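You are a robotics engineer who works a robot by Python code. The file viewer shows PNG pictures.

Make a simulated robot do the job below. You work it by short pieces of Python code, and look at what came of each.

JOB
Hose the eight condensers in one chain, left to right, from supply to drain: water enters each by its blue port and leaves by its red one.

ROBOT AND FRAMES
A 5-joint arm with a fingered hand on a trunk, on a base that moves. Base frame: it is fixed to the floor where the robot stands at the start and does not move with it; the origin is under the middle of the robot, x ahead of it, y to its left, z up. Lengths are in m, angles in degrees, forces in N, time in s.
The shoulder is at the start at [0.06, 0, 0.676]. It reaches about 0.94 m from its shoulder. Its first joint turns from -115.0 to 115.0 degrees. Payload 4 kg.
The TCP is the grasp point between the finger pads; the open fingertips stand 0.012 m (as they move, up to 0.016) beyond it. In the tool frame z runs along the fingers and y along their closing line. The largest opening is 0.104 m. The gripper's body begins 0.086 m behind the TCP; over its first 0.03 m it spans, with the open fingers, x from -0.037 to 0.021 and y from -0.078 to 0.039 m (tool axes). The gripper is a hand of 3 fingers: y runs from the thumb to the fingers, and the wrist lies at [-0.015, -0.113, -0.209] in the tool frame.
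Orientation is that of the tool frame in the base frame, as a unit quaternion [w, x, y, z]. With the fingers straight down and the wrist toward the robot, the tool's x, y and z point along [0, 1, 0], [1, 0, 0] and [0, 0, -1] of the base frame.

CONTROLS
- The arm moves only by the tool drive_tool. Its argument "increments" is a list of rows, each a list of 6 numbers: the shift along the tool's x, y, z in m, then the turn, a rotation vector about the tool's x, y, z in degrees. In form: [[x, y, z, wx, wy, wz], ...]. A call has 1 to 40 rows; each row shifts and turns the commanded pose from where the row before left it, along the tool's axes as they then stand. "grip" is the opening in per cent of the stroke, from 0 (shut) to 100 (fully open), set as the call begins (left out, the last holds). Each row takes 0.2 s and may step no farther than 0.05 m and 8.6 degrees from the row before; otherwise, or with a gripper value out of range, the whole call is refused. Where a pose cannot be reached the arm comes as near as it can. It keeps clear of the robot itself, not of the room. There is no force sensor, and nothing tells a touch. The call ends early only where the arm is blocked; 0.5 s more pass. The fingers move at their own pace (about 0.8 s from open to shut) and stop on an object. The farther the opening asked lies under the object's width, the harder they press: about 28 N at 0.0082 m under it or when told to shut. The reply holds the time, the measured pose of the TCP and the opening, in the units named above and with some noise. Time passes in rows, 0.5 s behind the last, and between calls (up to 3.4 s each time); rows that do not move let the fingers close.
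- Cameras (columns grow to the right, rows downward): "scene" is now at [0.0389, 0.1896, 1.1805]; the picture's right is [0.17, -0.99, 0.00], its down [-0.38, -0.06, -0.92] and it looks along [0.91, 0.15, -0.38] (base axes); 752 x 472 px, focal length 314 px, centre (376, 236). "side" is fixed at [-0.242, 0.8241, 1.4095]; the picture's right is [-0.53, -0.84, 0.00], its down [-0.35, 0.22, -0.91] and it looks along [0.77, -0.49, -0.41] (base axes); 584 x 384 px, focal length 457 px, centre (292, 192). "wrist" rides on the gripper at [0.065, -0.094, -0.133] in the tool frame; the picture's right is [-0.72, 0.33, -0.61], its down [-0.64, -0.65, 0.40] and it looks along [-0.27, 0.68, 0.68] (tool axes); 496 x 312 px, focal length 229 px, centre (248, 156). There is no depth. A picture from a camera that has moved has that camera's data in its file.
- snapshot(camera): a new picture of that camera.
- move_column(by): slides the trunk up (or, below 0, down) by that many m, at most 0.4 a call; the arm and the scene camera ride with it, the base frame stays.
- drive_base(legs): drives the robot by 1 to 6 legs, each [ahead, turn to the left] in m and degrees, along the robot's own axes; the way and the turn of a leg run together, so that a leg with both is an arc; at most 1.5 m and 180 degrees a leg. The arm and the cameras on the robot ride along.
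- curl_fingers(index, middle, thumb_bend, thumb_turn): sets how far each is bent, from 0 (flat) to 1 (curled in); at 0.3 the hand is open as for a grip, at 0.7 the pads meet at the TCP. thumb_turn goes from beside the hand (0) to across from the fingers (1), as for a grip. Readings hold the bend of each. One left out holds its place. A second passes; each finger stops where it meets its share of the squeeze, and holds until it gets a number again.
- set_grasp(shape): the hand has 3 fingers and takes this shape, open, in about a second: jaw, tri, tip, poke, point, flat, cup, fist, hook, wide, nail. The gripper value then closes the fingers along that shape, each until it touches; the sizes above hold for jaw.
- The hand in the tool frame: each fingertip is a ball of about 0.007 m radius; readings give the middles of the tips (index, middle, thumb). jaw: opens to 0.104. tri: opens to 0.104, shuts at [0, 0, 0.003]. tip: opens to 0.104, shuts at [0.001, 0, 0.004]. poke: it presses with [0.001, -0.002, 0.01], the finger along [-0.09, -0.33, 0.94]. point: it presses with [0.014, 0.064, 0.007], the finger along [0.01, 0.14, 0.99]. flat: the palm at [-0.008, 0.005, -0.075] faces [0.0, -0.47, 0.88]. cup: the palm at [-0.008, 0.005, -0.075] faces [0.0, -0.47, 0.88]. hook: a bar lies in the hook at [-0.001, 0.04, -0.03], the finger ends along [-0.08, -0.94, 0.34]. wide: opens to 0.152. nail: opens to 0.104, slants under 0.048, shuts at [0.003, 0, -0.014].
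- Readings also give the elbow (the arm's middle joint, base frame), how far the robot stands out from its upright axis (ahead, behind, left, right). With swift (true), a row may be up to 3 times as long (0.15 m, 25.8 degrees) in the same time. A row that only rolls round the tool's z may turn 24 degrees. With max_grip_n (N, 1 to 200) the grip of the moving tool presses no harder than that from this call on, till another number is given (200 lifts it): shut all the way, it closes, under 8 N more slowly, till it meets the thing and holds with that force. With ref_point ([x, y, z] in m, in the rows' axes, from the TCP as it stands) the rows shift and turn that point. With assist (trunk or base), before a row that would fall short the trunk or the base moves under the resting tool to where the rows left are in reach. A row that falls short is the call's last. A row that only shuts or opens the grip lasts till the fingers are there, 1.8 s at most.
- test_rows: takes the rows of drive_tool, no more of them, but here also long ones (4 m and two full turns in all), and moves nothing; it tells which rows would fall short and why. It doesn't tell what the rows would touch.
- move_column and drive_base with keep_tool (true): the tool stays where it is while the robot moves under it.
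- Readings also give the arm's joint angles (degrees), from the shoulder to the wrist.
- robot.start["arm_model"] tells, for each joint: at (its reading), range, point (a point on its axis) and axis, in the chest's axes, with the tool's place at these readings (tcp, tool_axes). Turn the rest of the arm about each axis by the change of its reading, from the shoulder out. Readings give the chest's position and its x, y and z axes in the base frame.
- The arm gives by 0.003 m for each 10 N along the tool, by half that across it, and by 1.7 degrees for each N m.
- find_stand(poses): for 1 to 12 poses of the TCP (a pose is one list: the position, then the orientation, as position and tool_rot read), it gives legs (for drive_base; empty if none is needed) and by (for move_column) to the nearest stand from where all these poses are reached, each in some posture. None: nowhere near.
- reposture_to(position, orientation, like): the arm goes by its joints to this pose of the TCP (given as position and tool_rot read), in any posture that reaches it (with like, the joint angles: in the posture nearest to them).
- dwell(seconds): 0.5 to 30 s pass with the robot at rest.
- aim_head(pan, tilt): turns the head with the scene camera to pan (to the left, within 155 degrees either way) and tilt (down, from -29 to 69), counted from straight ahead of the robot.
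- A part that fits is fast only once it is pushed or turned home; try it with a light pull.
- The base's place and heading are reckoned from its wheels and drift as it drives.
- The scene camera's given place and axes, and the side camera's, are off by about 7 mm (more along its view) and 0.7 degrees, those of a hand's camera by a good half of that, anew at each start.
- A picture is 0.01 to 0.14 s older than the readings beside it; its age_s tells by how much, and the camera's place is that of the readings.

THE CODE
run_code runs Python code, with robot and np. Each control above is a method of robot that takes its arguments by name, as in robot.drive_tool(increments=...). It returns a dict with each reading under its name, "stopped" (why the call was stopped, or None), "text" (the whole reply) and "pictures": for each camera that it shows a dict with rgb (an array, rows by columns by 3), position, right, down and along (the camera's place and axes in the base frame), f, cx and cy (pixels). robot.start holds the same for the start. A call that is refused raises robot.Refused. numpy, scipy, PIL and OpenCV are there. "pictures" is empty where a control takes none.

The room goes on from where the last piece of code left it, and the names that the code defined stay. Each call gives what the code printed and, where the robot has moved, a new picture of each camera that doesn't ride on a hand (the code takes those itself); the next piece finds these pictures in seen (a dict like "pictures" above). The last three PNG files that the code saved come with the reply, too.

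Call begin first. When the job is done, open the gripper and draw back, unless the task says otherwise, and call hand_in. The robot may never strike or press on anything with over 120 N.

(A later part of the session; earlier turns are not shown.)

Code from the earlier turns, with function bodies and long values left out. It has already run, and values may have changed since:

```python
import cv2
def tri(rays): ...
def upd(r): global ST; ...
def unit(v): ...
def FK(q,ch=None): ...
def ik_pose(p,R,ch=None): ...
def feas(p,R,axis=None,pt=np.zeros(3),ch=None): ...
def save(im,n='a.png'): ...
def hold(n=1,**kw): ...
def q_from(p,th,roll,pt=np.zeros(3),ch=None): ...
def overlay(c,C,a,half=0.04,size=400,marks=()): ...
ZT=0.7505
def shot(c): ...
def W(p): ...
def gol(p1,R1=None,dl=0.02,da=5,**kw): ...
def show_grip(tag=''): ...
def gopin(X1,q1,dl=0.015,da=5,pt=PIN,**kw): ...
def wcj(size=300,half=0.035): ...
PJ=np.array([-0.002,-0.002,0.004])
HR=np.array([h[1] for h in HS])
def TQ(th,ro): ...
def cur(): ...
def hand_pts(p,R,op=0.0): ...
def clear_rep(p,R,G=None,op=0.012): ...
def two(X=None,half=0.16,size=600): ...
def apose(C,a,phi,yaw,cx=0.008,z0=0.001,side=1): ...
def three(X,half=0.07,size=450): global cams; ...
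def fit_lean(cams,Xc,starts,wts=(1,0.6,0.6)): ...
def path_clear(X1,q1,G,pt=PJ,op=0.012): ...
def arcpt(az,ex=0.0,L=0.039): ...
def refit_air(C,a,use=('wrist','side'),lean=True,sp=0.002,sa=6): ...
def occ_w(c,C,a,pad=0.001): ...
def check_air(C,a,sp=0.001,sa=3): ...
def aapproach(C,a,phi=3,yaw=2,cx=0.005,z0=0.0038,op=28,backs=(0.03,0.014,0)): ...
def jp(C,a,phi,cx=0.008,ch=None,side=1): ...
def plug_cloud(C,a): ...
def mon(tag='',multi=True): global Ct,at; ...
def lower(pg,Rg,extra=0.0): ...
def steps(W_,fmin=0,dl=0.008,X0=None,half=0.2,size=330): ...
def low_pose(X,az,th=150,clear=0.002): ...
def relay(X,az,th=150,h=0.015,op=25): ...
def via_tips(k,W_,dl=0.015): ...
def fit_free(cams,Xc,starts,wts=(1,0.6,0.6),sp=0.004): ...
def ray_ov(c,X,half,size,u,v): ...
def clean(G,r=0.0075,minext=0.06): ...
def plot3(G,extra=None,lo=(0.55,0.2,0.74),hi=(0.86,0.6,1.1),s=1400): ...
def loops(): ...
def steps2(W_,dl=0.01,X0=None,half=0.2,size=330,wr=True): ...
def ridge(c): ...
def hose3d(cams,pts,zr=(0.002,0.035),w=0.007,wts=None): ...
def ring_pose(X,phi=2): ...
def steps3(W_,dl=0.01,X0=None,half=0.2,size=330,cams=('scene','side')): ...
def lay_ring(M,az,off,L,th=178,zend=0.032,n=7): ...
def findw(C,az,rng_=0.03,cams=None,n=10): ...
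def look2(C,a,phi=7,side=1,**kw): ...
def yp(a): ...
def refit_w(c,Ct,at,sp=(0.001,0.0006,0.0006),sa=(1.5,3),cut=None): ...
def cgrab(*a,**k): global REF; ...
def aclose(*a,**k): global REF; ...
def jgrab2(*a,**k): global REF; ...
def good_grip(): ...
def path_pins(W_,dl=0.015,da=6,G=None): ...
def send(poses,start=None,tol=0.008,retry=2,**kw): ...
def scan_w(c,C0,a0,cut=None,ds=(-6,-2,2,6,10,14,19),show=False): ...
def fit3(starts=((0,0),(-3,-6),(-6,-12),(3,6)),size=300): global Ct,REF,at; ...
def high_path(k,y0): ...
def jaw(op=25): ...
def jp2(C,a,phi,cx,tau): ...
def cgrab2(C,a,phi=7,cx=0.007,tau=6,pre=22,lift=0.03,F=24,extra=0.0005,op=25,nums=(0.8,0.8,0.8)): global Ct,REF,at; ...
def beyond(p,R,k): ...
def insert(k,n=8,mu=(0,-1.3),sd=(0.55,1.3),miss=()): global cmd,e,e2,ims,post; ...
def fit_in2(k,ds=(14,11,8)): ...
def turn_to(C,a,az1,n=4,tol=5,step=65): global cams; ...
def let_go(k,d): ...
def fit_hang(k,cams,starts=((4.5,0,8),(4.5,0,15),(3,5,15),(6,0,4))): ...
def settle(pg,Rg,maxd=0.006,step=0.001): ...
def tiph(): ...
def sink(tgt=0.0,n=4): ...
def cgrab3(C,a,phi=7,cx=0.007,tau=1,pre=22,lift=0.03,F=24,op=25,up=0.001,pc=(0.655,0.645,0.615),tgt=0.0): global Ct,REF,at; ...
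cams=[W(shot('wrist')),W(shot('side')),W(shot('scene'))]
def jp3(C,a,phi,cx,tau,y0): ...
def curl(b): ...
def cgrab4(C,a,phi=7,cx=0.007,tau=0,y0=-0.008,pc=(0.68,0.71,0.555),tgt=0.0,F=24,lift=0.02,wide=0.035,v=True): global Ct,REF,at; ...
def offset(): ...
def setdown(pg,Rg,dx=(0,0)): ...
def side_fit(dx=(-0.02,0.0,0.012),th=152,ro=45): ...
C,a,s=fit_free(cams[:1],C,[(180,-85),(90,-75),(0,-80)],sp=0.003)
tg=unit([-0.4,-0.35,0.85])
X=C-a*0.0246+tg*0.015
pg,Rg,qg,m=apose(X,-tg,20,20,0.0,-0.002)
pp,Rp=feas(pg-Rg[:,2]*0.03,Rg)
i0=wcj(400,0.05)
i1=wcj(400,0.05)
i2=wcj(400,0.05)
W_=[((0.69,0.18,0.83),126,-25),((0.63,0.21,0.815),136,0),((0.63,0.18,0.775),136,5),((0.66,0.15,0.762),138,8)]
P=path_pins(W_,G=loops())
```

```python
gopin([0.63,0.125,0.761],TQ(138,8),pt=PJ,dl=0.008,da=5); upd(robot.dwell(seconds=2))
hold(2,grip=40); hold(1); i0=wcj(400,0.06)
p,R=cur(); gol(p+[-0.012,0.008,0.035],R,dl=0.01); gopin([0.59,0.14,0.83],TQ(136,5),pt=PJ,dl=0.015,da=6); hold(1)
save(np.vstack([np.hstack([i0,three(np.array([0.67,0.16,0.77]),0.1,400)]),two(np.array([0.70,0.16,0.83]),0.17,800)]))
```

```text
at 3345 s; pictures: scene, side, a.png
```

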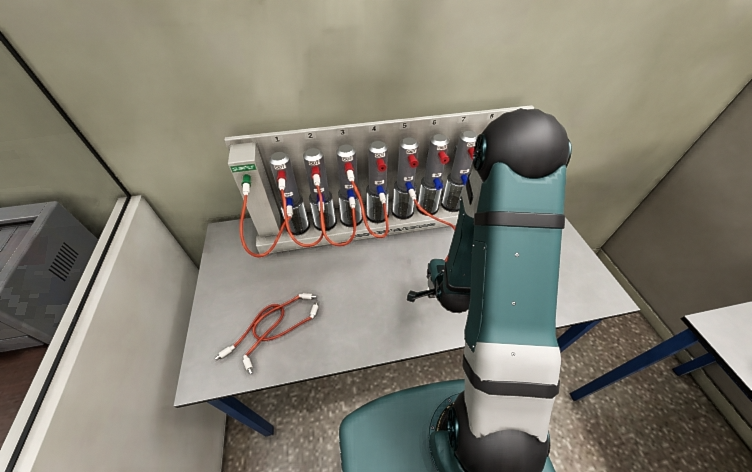

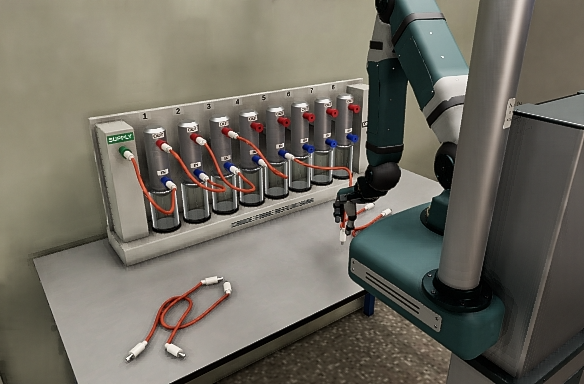

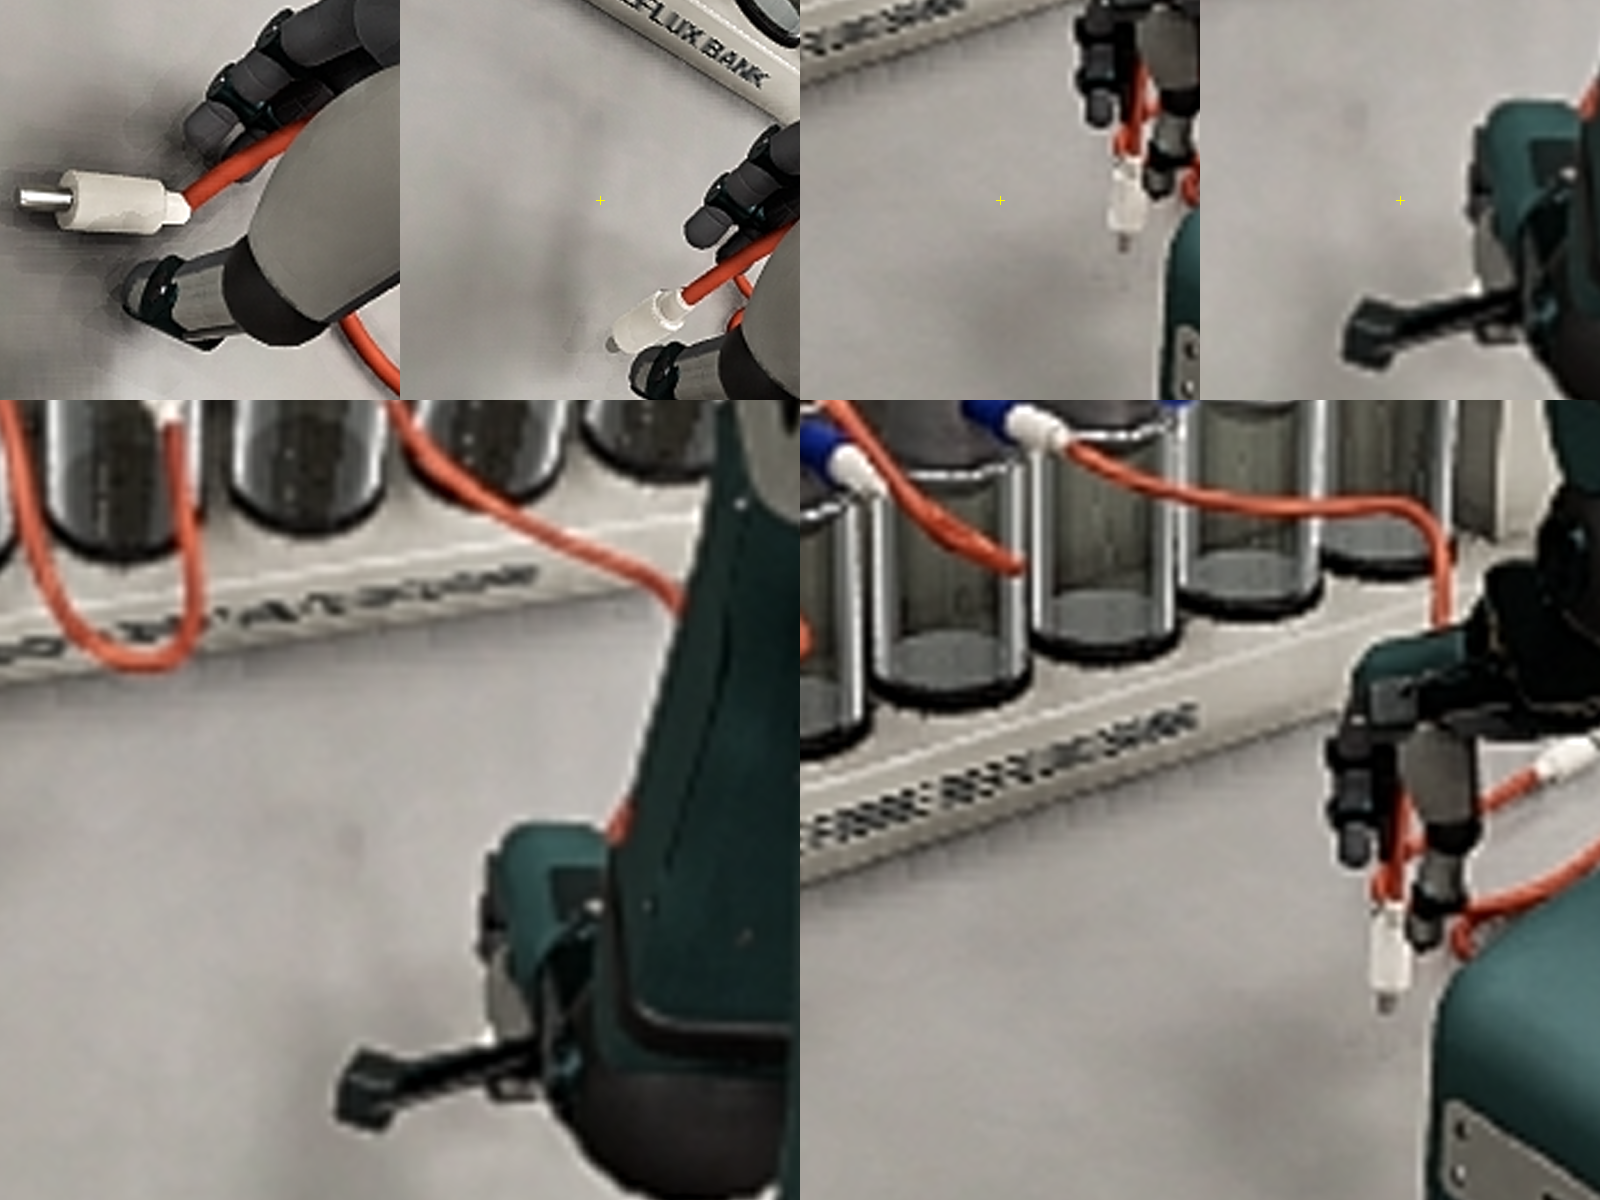

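```python
show_grip()
hold(2,grip=75); show_grip()
W_=[((0.65,0.15,0.815),136,5),((0.66,0.19,0.83),130,0),((0.60,0.22,0.87),130,0)]
path_pins(W_,G=loops())
save(steps3(W_,dl=0.012,X0=(0.70,0.15,0.83),half=0.17,size=450))
```

```text
gap 0.0427 [[6.3, 27.1, 4.1], [-10.8, 28.6, 3.6], [0.5, -29.2, 3.0]] [0.55, 0.54, 0.53, 1.0]
 gap 0.077 [[6.0, 45.9, 4.2], [-11.2, 46.0, 4.2], [-0.3, -47.2, 3.1]] [0.4, 0.4, 0.4, 0.99]
Traceback (most recent call last):
  File "code388", line 4, in <module>
    path_pins(W_,G=loops())
    ~~~~~~~~~^^^^^^^^^^^^^^
  File "code299", line 10, in path_pins
    if m<0.5: raise RuntimeError('path margin %.1f at %s'%(m,X1))
              ^^^^^^^^^^^^^^^^^^^^^^^^^^^^^^^^^^^^^^^^^^^^^^^^^^^
RuntimeError: path margin -1.5 at [0.6  0.22 0.87]
at 3346 s; pictures: scene, side
```

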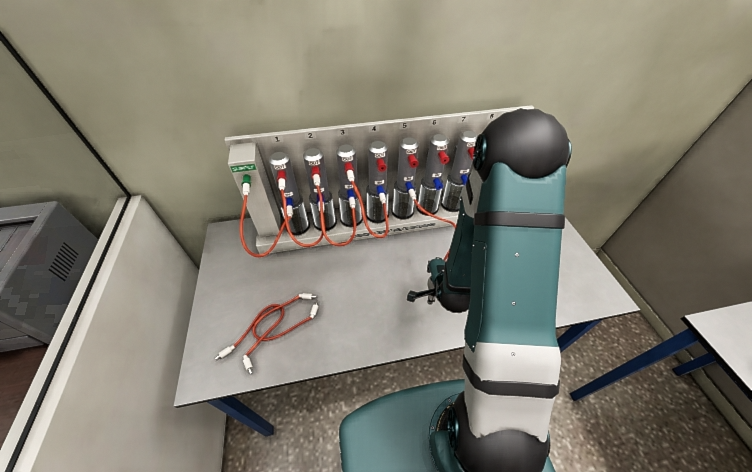

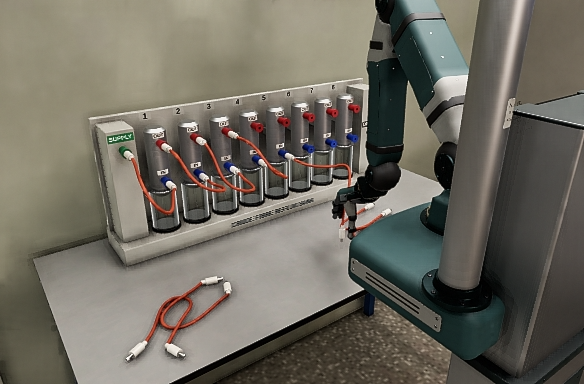

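```python
W_=[((0.595,0.17,0.83),136,5),((0.605,0.22,0.83),136,5)]
path_pins(W_,G=loops())
im=steps3(W_,dl=0.012,X0=(0.68,0.13,0.84),half=0.17,size=450)
save(np.hstack([im,cv2.resize(shot('wrist')['rgb'],None,fx=900/312,fy=900/312)[:,300:1300]]))
```

```text
clear 53
at 3349 s; pictures: scene, side, a.png
```

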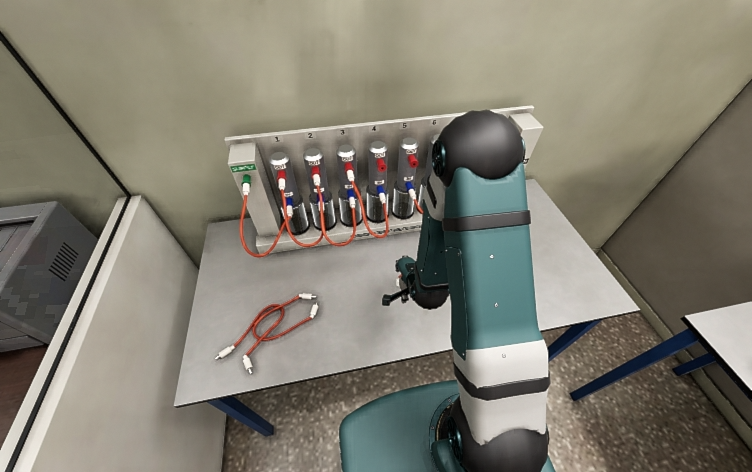

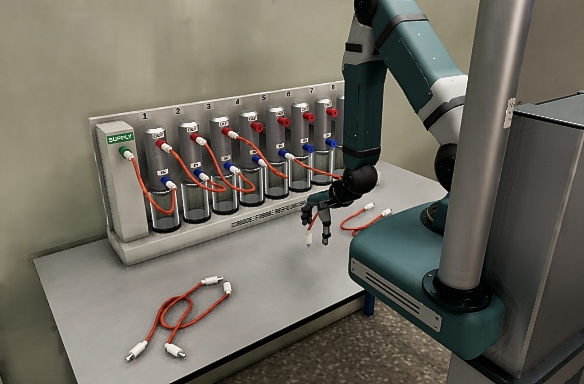

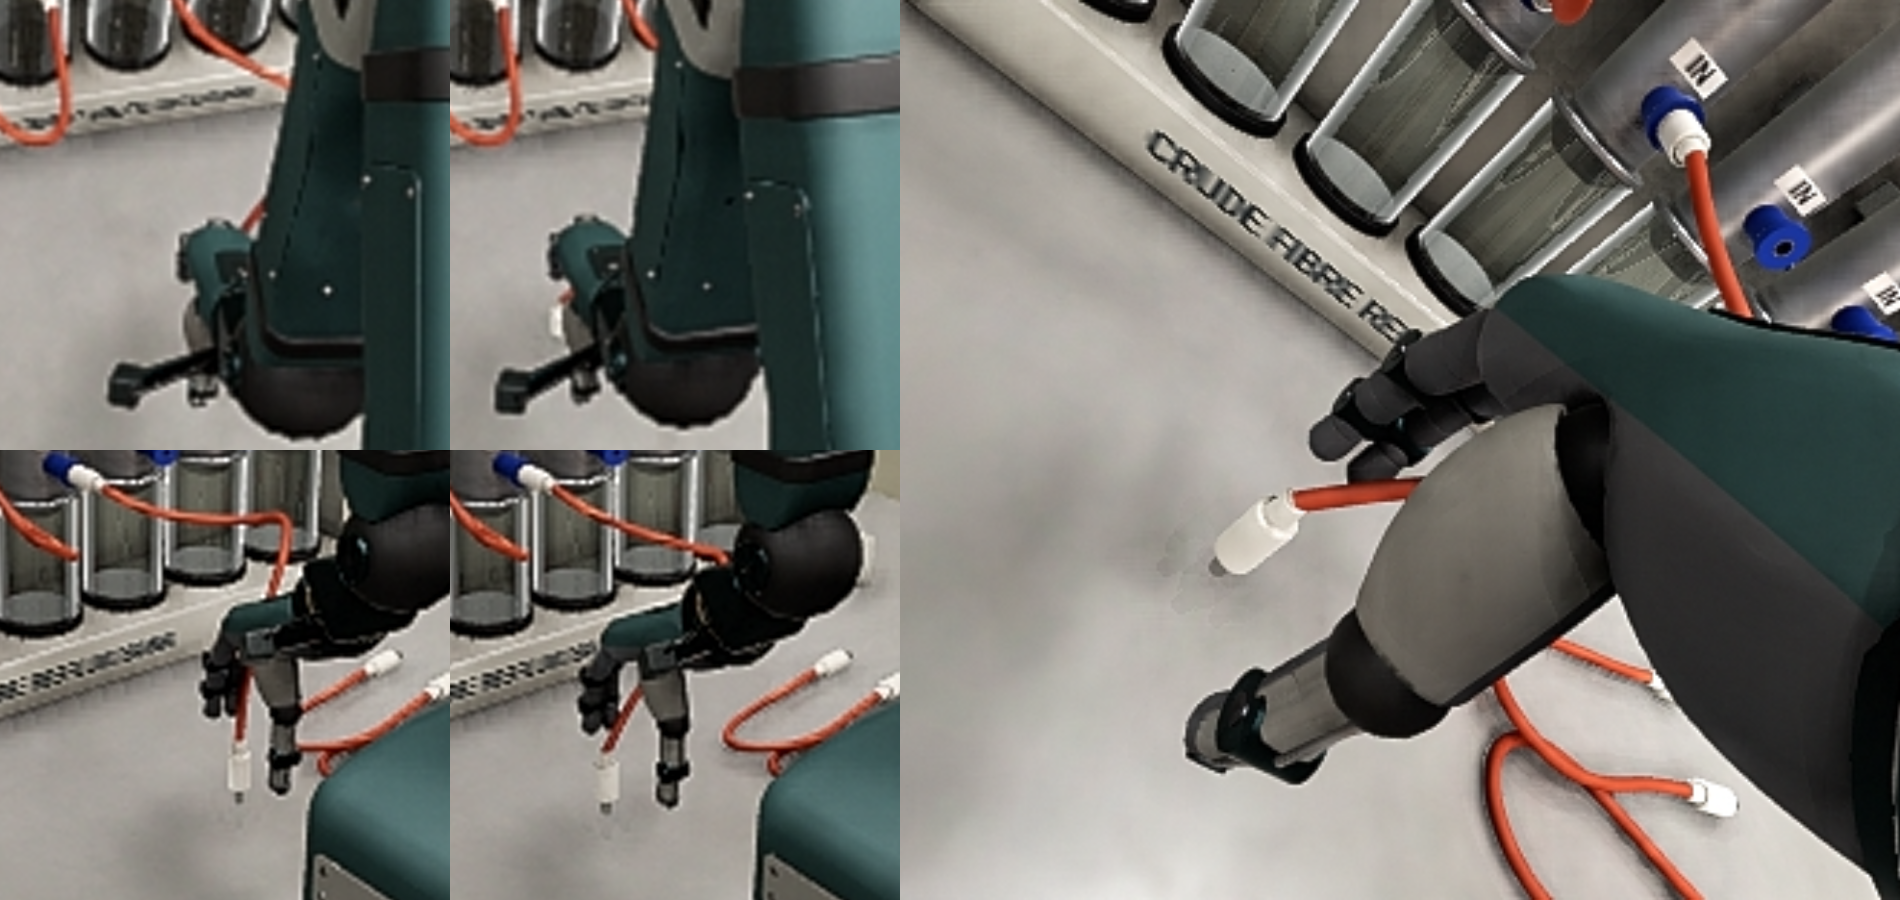

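```python
W_=[((0.67,0.16,0.815),136,0),((0.715,0.15,0.81),136,0)]
path_pins(W_,G=loops())
im=steps3(W_,dl=0.012,X0=(0.72,0.15,0.83),half=0.15,size=400)
i1=cv2.resize(shot('wrist')['rgb'],None,fx=400/312,fy=400/312)[:,:600]
upd(robot.curl_fingers(index=0.1,middle=0.1)); show_grip()
i2=cv2.resize(shot('wrist')['rgb'],None,fx=400/312,fy=400/312)[:,:600]
save(np.hstack([im,np.vstack([i1,i2])]))
```

```text
clear 40
 gap 0.1064 [[7.5, 73.3, -5.0], [-10.3, 76.4, -2.1], [-0.3, -47.2, 3.1]] [0.21, 0.2, 0.42, 0.98]
at 3354 s; pictures: scene, side, a.png
```

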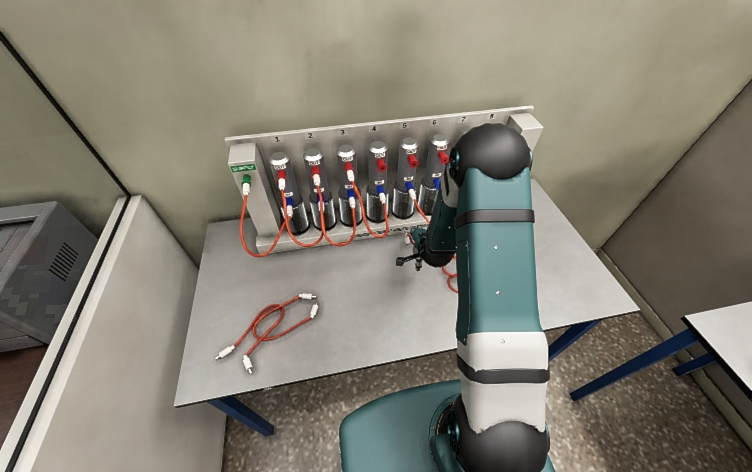

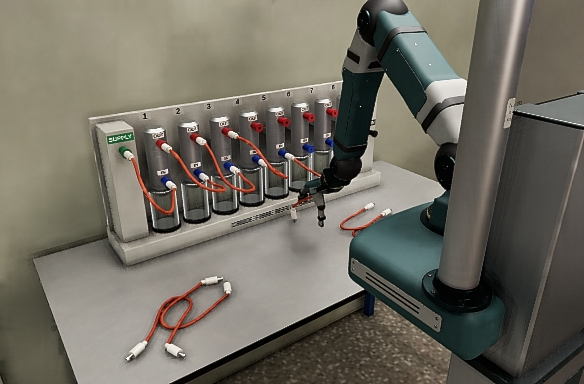

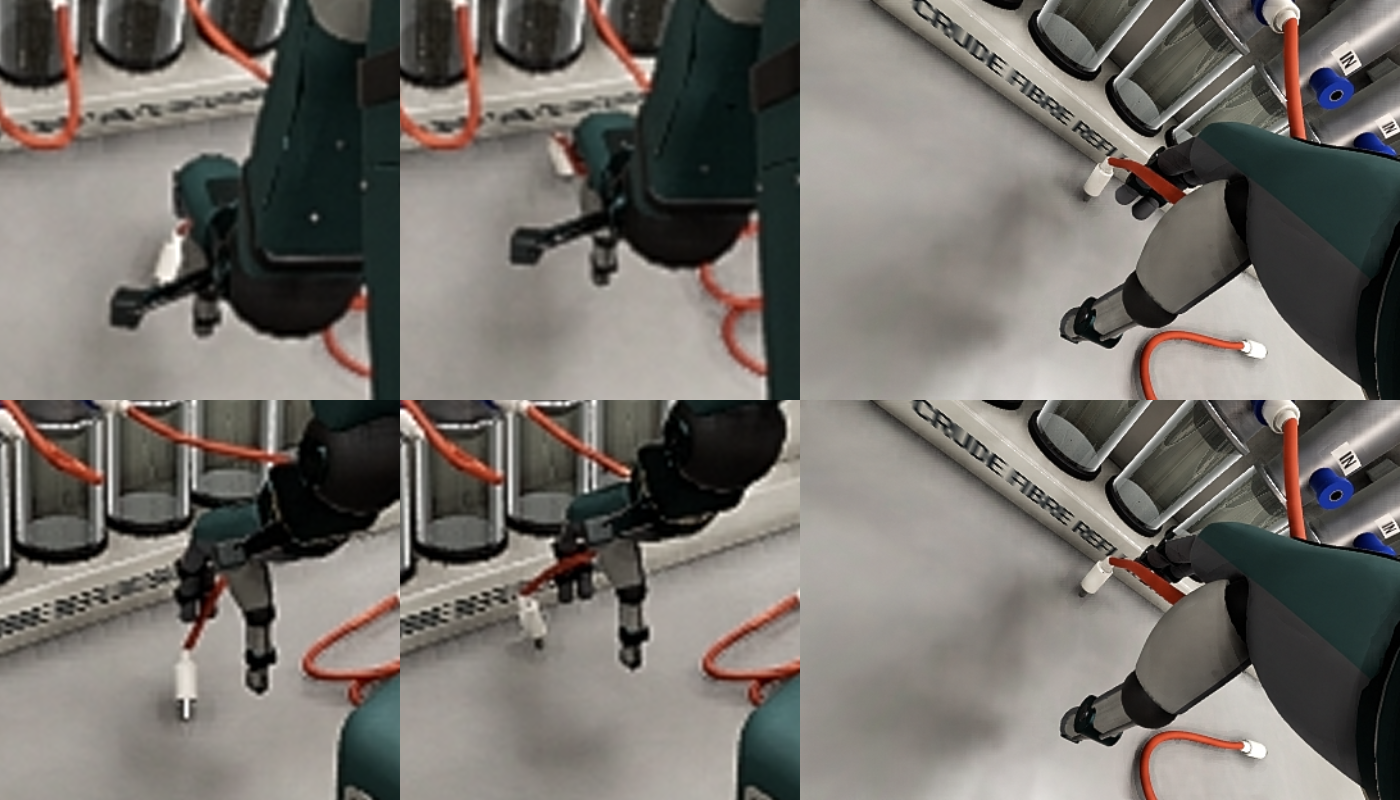

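```python
W_=[((0.70,0.165,0.825),115,0),((0.66,0.175,0.84),110,0),((0.635,0.18,0.845),112,0)]
path_pins(W_,G=loops())
im=steps3(W_,dl=0.012,X0=(0.72,0.15,0.85),half=0.15,size=400)
i1=cv2.resize(shot('wrist')['rgb'],None,fx=800/312,fy=800/312)[:,300:1000]
save(np.hstack([im,i1]))
```

```text
clear 55
at 3358 s; pictures: scene, side, a.png
```

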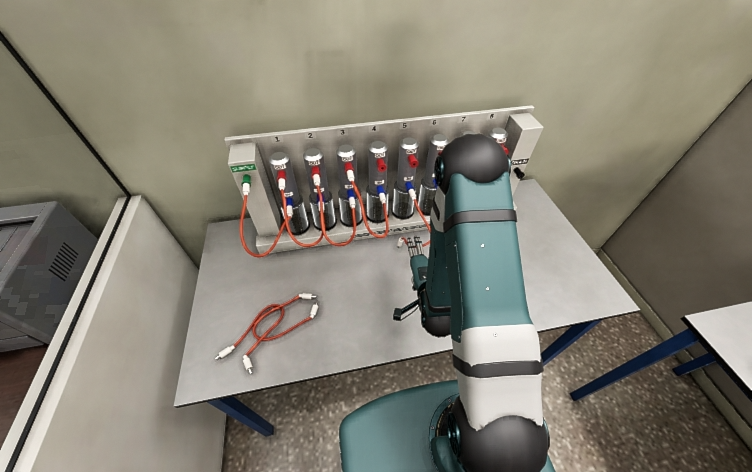

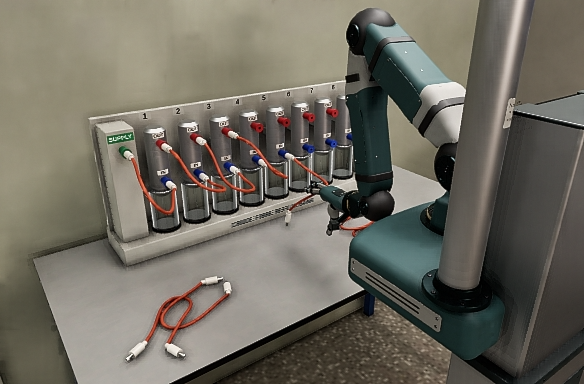

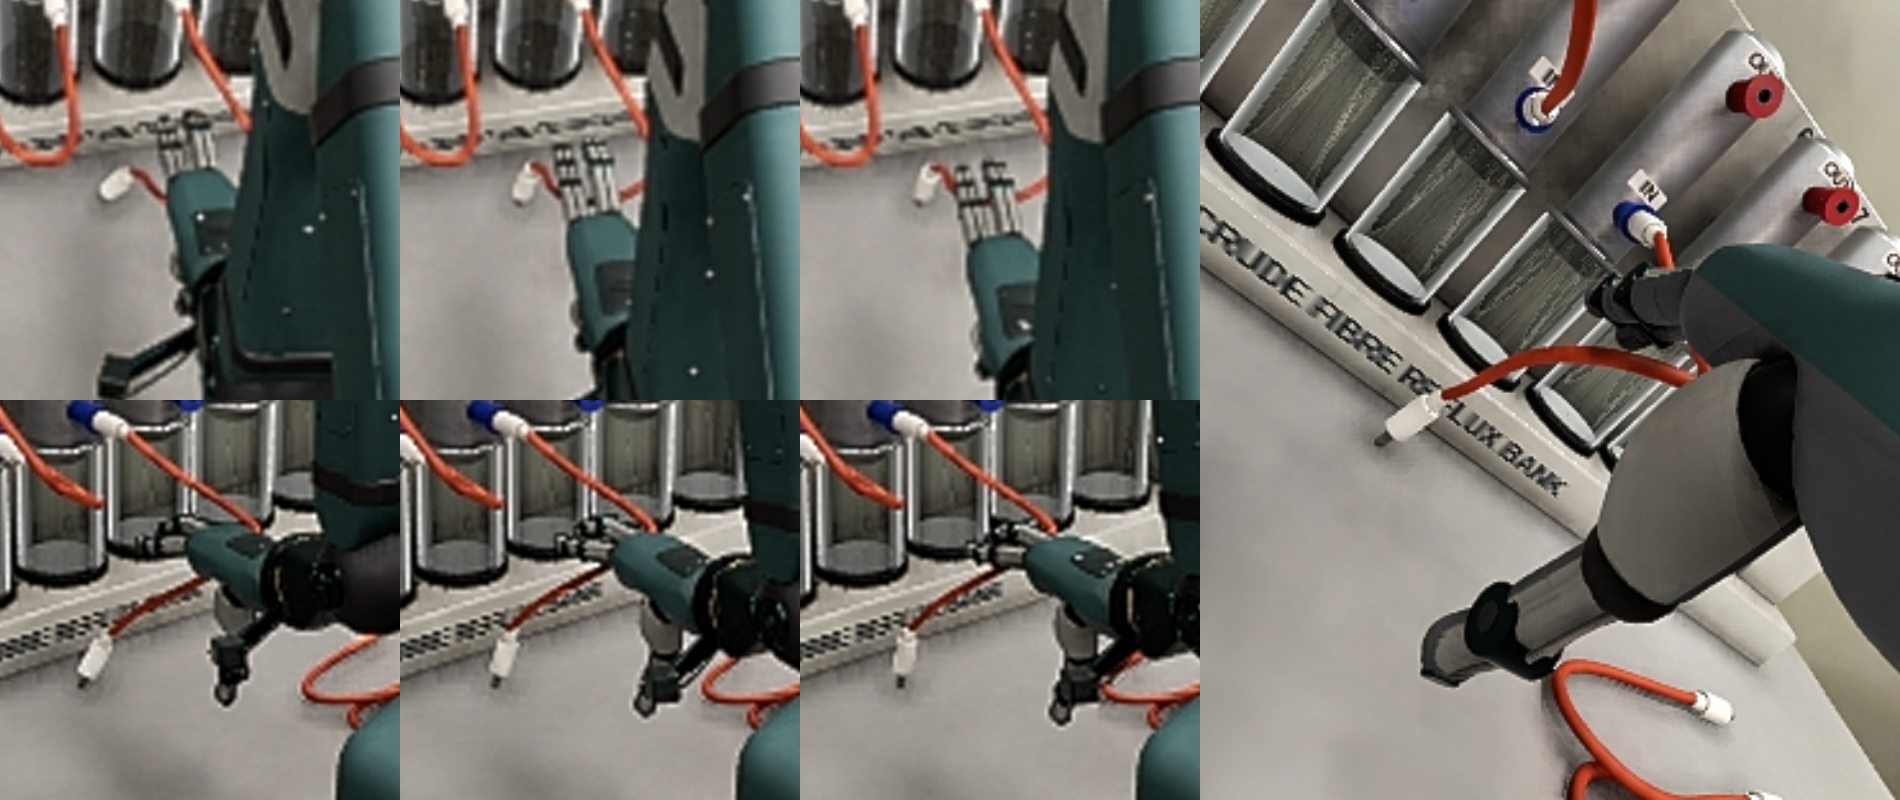

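```python
gopin([0.62,0.19,0.84],TQ(120,-15),pt=PJ,dl=0.012,da=6); jaw(30)
im=three(np.array([0.785,0.19,0.778]),0.06,400)
C,a,s=fit_lean(cams,np.array([0.787,0.188,0.778]),[(90,-75),(140,-75),(60,-70)])
print('neck height',((C-a*0.0246)[2]-ZT)*1000)
save(np.vstack([im,np.hstack([overlay(c,C,a,0.06,400) for c in cams])]))
```

```text
[0.7932 0.1872 0.7807] [ 65.5 -79.1] [47.5, 33.4, 28.5]
[0.7941 0.1874 0.7802] [113.2 -76.4] [42.2, 36.3, 26.7]
[0.7935 0.1873 0.7807] [ 55.4 -77.6] [47.4, 34.0, 28.7]
neck height 54.1928710516304
at 3363 s; pictures: scene, side, a.png
```

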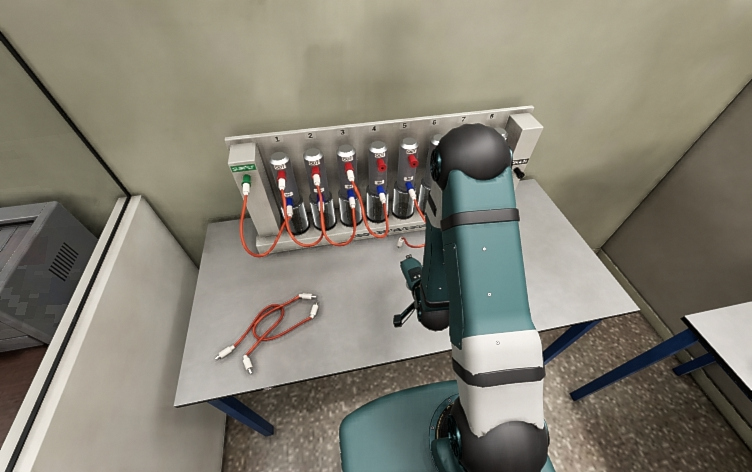

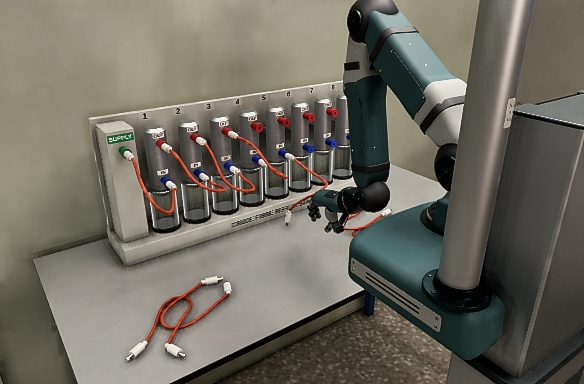

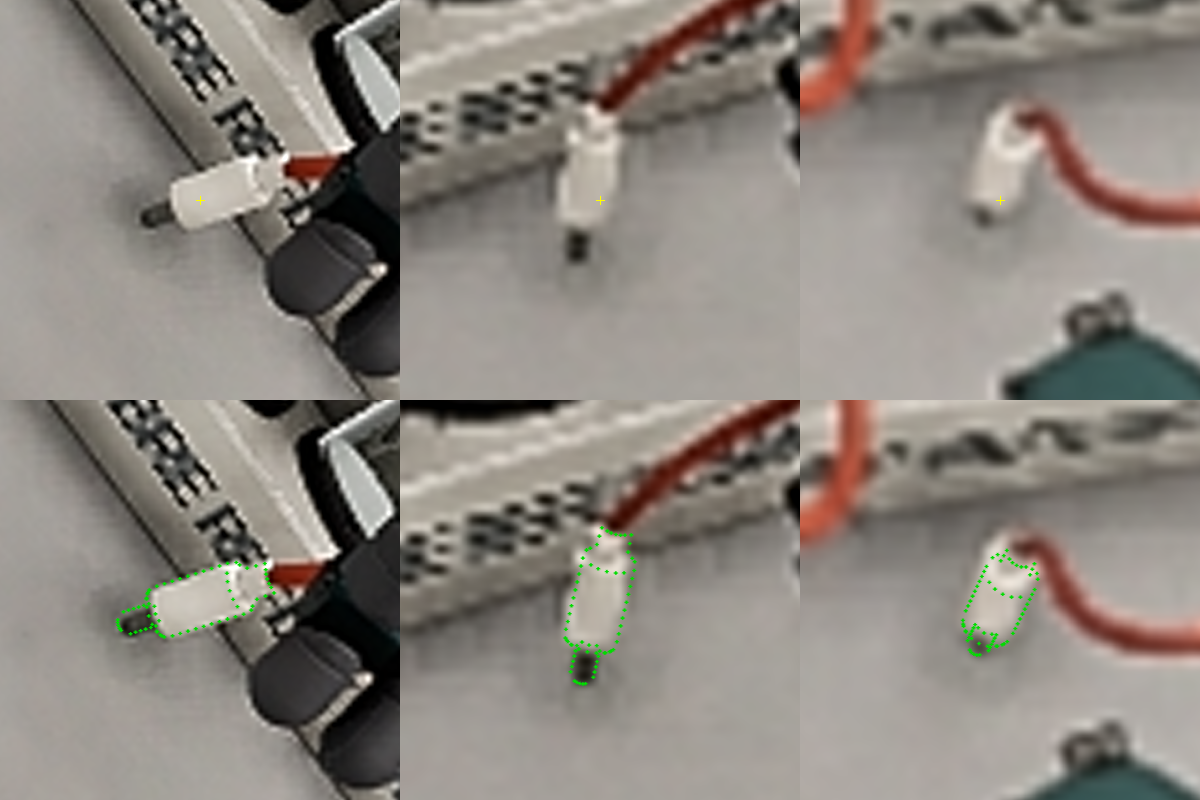

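```python
tg=unit([-0.45,-0.5,0.74]); Nk=C-a*0.0246; X=Nk+tg*0.016
q,x=q_from(X,116,-62,np.array([0,0,-0.003])); pg,Rg=FK(q); print(q.round(0),clear_rep(pg,Rg,loops()))
assert (hand_pts(pg,Rg,0.015)[:,2]-HR).min()-ZT>0.025
hold(1,grip=40,max_grip_n=10)
pp,Rp=feas(pg-Rg[:,2]*0.035,Rg); gopin(pp+Rp@PJ,ik_pose(pp,Rp)[0],pt=PJ,dl=0.015,da=6); i0=wcj(350,0.06)
gol(pg,Rg,dl=0.008); hold(1); i1=wcj(350,0.06)
hold(1,grip=0); hold(1); show_grip(); i2=wcj(350,0.06)
X1=pg+Rg@PJ
gopin(X1+[-0.02,0,0.008],q,pt=PJ,dl=0.008); gopin(X1+[-0.05,0.0,0.004],q,pt=PJ,dl=0.008); gopin(X1+[-0.04,0.0,-0.012],q,pt=PJ,dl=0.006); i3=wcj(350,0.06)
gopin(X1+[-0.004,0.0,-0.006],q,pt=PJ,dl=0.005); i4=wcj(350,0.06)
save(np.hstack([i0,i1,i2,i3,i4]))
```

```text
[  3.  58. 115. -57. -62.] table 51 rack 43 hose 26
 gap 0.0001 [[6.9, 6.0, 5.2], [-10.9, -0.4, 4.2], [0.1, -11.5, 4.2]] [0.67, 0.72, 0.7, 1.0]
at 3376 s; pictures: scene, side, a.png
```

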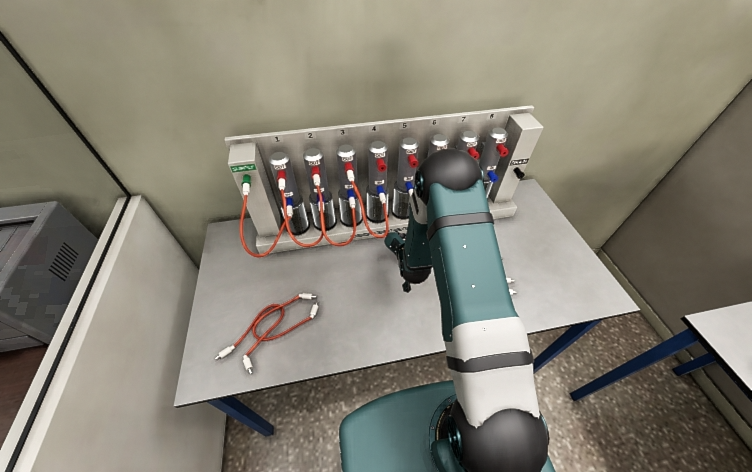

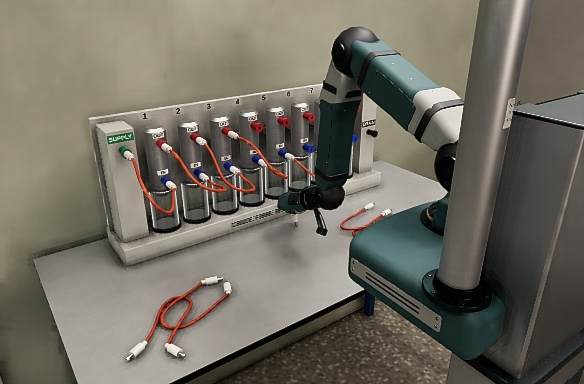

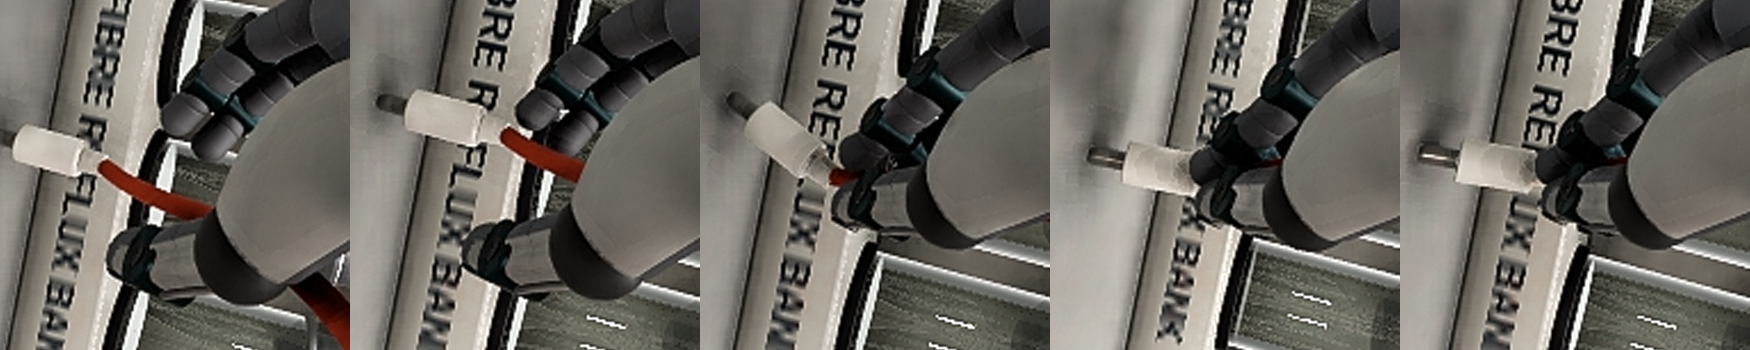

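```python
for g in (8,14,22,34): hold(1,grip=g)
p,R=cur(); pp,Rp=feas(p-R[:,2]*0.04,R); gol(pp,Rp,dl=0.008)
gopin([0.68,0.215,0.825],TQ(118,-50),pt=PJ,dl=0.012); hold(1)
im=three(np.array([0.785,0.185,0.778]),0.06,400)
C,a,s=fit_lean(cams,np.array([0.787,0.185,0.779]),[(180,-75),(140,-75),(-150,-80)])
print('neck height',((C-a*0.0246)[2]-ZT)*1000)
save(np.vstack([im,np.hstack([overlay(c,C,a,0.06,400) for c in cams])]))
def air_opts(C,a,phis=(5,8,11),yaws=(-6,0,6)):
    for phi in phis:
        for yaw in yaws:
            try: pg,Rg,qg,m=apose(C,a,phi,yaw,0.006,0.002)
            except Exception as ex: print(phi,yaw,'none'); continue
            Hh=hand_pts(pg,Rg,0.01); tb=(Hh[:,2]-HR-ZT)*1000
            print(phi,yaw,qg.round(0),'th %.0f'%qg[1:4].sum(),'m %.0f'%m,'hand %.0f cam %.0f'%(tb[:66].min(),tb[66:].min()),clear_rep(pg,Rg,loops()))
air_opts(C,a)
```

```text
row 5 fell short, resuming
[0.7868 0.1834 0.7792] [132.5 -79.2] [11.8, -2.5, 17.7]
[0.7872 0.1833 0.7791] [133.8 -78.6] [11.6, -2.6, 17.4]
[0.7863 0.1835 0.7792] [109.6 -83. ] [11.7, -2.6, 18.2]
neck height 53.12210734313538
5 -6 [  1.  78. 106. -91. -76.] th 93 m 24 hand 19 cam -42 table -42 rack 47 hose 111
5 0 [  1.  76. 107. -87. -80.] th 96 m 28 hand 22 cam -32 table -32 rack 46 hose 104
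5 6 [  1.  74. 109. -83. -85.] th 100 m 32 hand 20 cam -22 table -22 rack 46 hose 97
8 -6 [  1.  76. 107. -89. -74.] th 95 m 26 hand 23 cam -34 table -34 rack 46 hose 104
8 0 [  1.  74. 109. -84. -79.] th 99 m 31 hand 22 cam -24 table -24 rack 46 hose 97
8 6 [  1.  72. 110. -80. -83.] th 102 m 35 hand 20 cam -14 table -14 rack 45 hose 89
11 -6 [  1.  75. 108. -86. -72.] th 97 m 29 hand 23 cam -26 table -26 rack 46 hose 97
11 0 [  1.  72. 110. -81. -77.] th 101 m 34 hand 22 cam -16 table -16 rack 45 hose 89
11 6 [  1.  71. 110. -76. -81.] th 105 m 37 hand 20 cam -5 table -5 rack 45 hose 82
at 3387 s; pictures: scene, side, a.png
```

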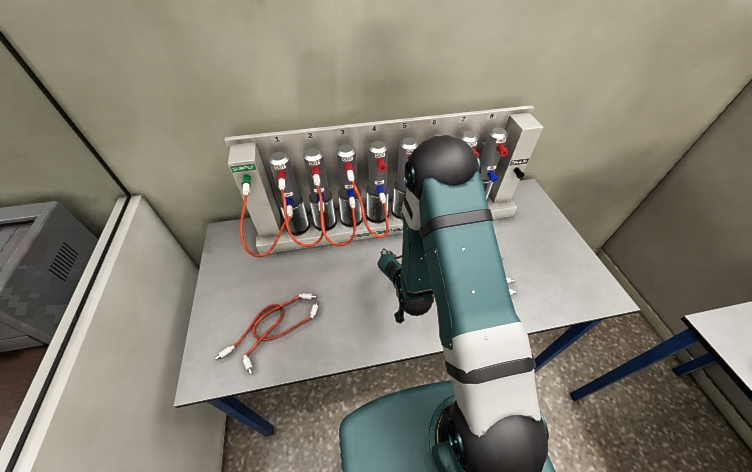

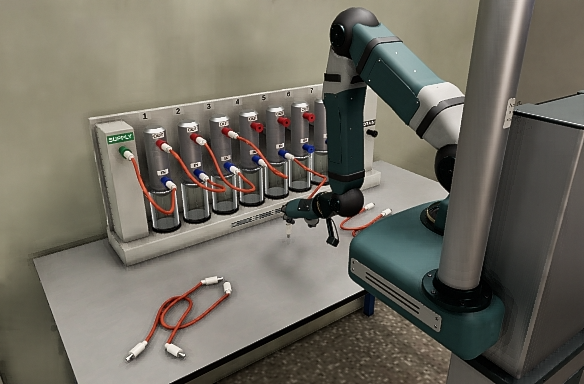

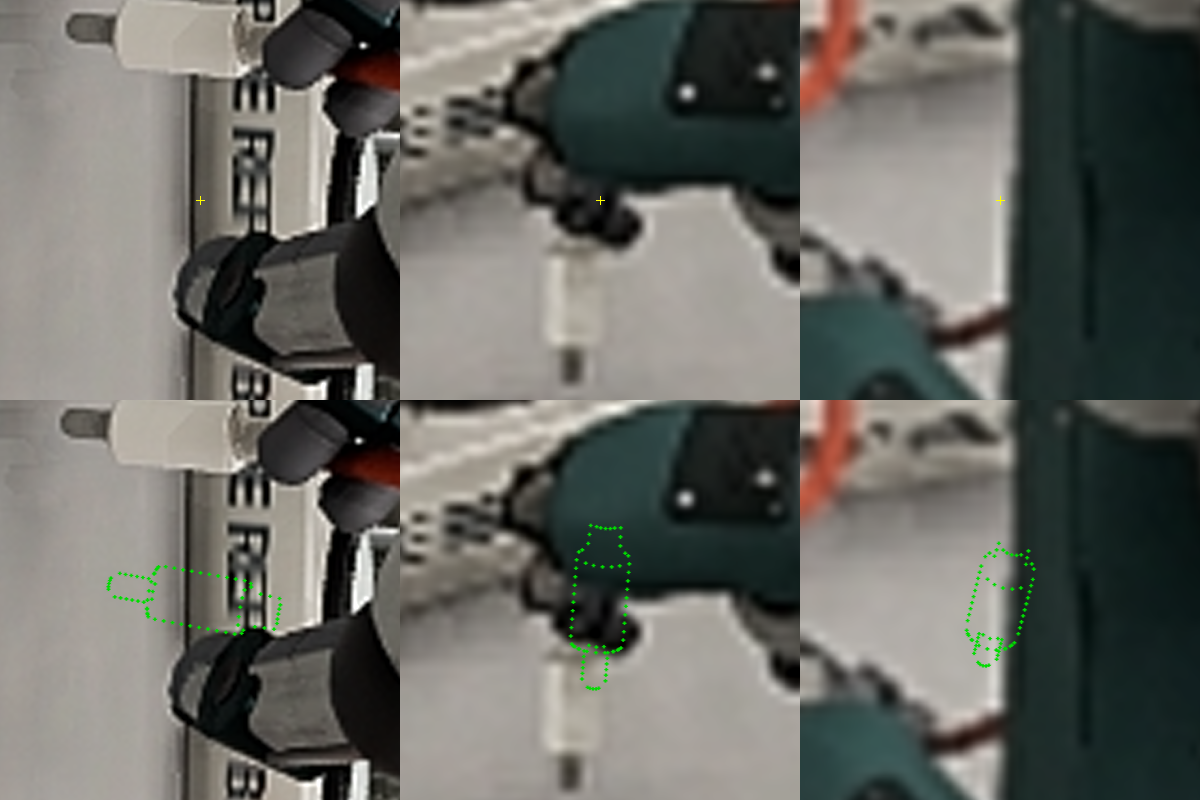

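```python
p,R=cur()
Xg,er=tri([ray_ov(cams[0],np.array([0.785,0.185,0.778]),0.06,400,178,37),ray_ov(cams[1],np.array([0.785,0.185,0.778]),0.06,400,175,298)]); print(Xg,er)
C,a,s=fit_free(cams[:2],Xg,[(180,-88)],sp=0.003)
Nk=C-a*0.0246; Nt=R.T@(Nk-p); print('neck',Nk,'in tool',Nt*1000)
N0=np.array([0.789,0.183,0.8045]); q=TQ(118,-50)
for dN,dl in (((-0.055,0,0.006),0.01),((-0.042,0,-0.010),0.006),((-0.004,0,-0.005),0.005)):
    gopin(N0+np.array(dN),q,pt=Nt,dl=dl)
i0=wcj(400,0.07)
upd(robot.curl_fingers(index=0.72,middle=0.3)); show_grip(); i1=wcj(400,0.07)
p,R=cur(); pp,Rp=feas(p-R[:,2]*0.03,R); gol(pp,Rp,dl=0.006); hold(1); i2=wcj(400,0.07)
save(np.hstack([i0,i1,i2,overlay(W(shot('side')),N0,None,0.08,400)]))
```

```text
[0.7146 0.2373 0.7929] [0.0001, 0.0001]
[0.7152 0.2372 0.795 ] [123.5 -86.8] [49.3, 13.5]
neck [0.7159 0.2361 0.8195] in tool [ 0.7439 37.453  18.9479]
 gap 0.0267 [[6.5, 14.3, 3.9], [-11.2, 51.8, 5.0], [0.3, -25.8, 3.5]] [0.64, 0.35, 0.56, 1.0]
at 3395 s; pictures: scene, side, a.png
```

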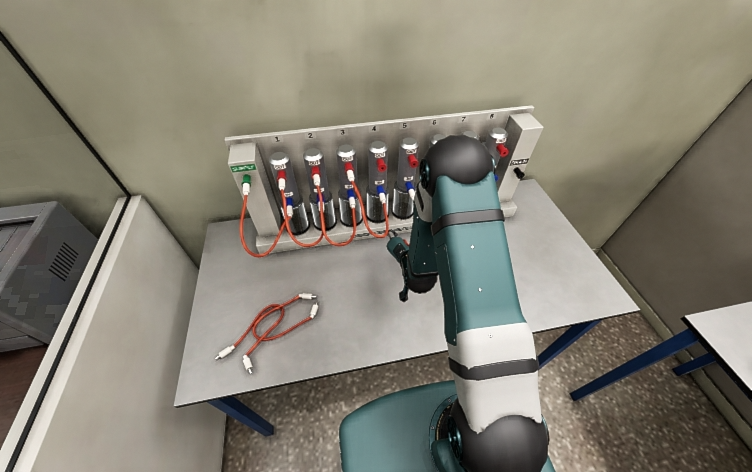

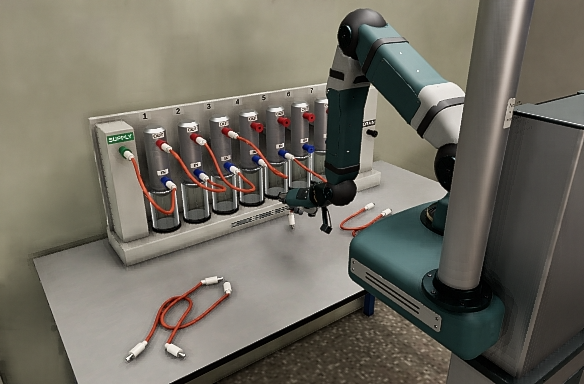

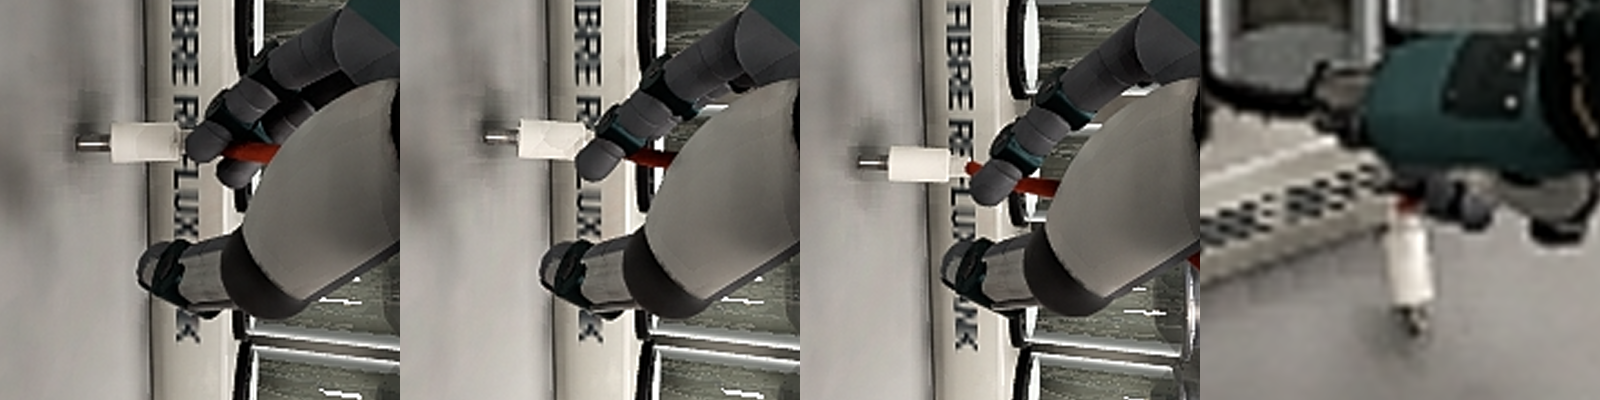

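```python
p,R=cur(); pp,Rp=feas(p-R[:,2]*0.02+[-0.015,0,0],R); gol(pp,Rp,dl=0.008); jaw(30)
im=three(np.array([0.783,0.185,0.778]),0.06,400)
C,a,s=fit_lean(cams[:2],np.array([0.781,0.185,0.779]),[(180,-75),(140,-75),(-150,-80)])
print('neck height',((C-a*0.0246)[2]-ZT)*1000)
save(np.vstack([im,np.hstack([overlay(c,C,a,0.06,400) for c in cams])]))
air_opts(C,a)
```

```text
[0.7808 0.1835 0.7788] [173.4 -83.6] [55.6, 42.0]
[0.7817 0.1833 0.7784] [170.8 -82.2] [56.5, 41.9]
[0.7816 0.1833 0.7784] [171.9 -83.4] [56.2, 41.9]
neck height 52.276799290598476
5 -6 [  1.  75. 109. -86. -81.] th 98 m 29 hand 20 cam -28 table -28 rack 50 hose 102
5 0 [  1.  73. 110. -81. -86.] th 102 m 34 hand 18 cam -17 table -17 rack 50 hose 95
5 6 [  1.  71. 111. -77. -90.] th 105 m 36 hand 17 cam -6 table -6 rack 49 hose 88
8 -6 [  1.  73. 110. -83. -79.] th 100 m 32 hand 20 cam -20 table -20 rack 50 hose 94
8 0 [  1.  71. 111. -78. -84.] th 104 m 36 hand 18 cam -9 table -9 rack 49 hose 87
8 6 [  1.  69. 111. -73. -89.] th 108 m 36 hand 16 cam 2 table 2 rack 49 hose 80
11 -6 [  1.  72. 111. -79. -77.] th 103 m 36 hand 20 cam -11 table -11 rack 49 hose 87
11 0 [  1.  70. 111. -75. -82.] th 106 m 36 hand 18 cam -1 table -1 rack 49 hose 80
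11 6 [  1.  68. 112. -70. -87.] th 110 m 35 hand 16 cam 10 table 10 rack 49 hose 72
at 3400 s; pictures: scene, side, a.png
```

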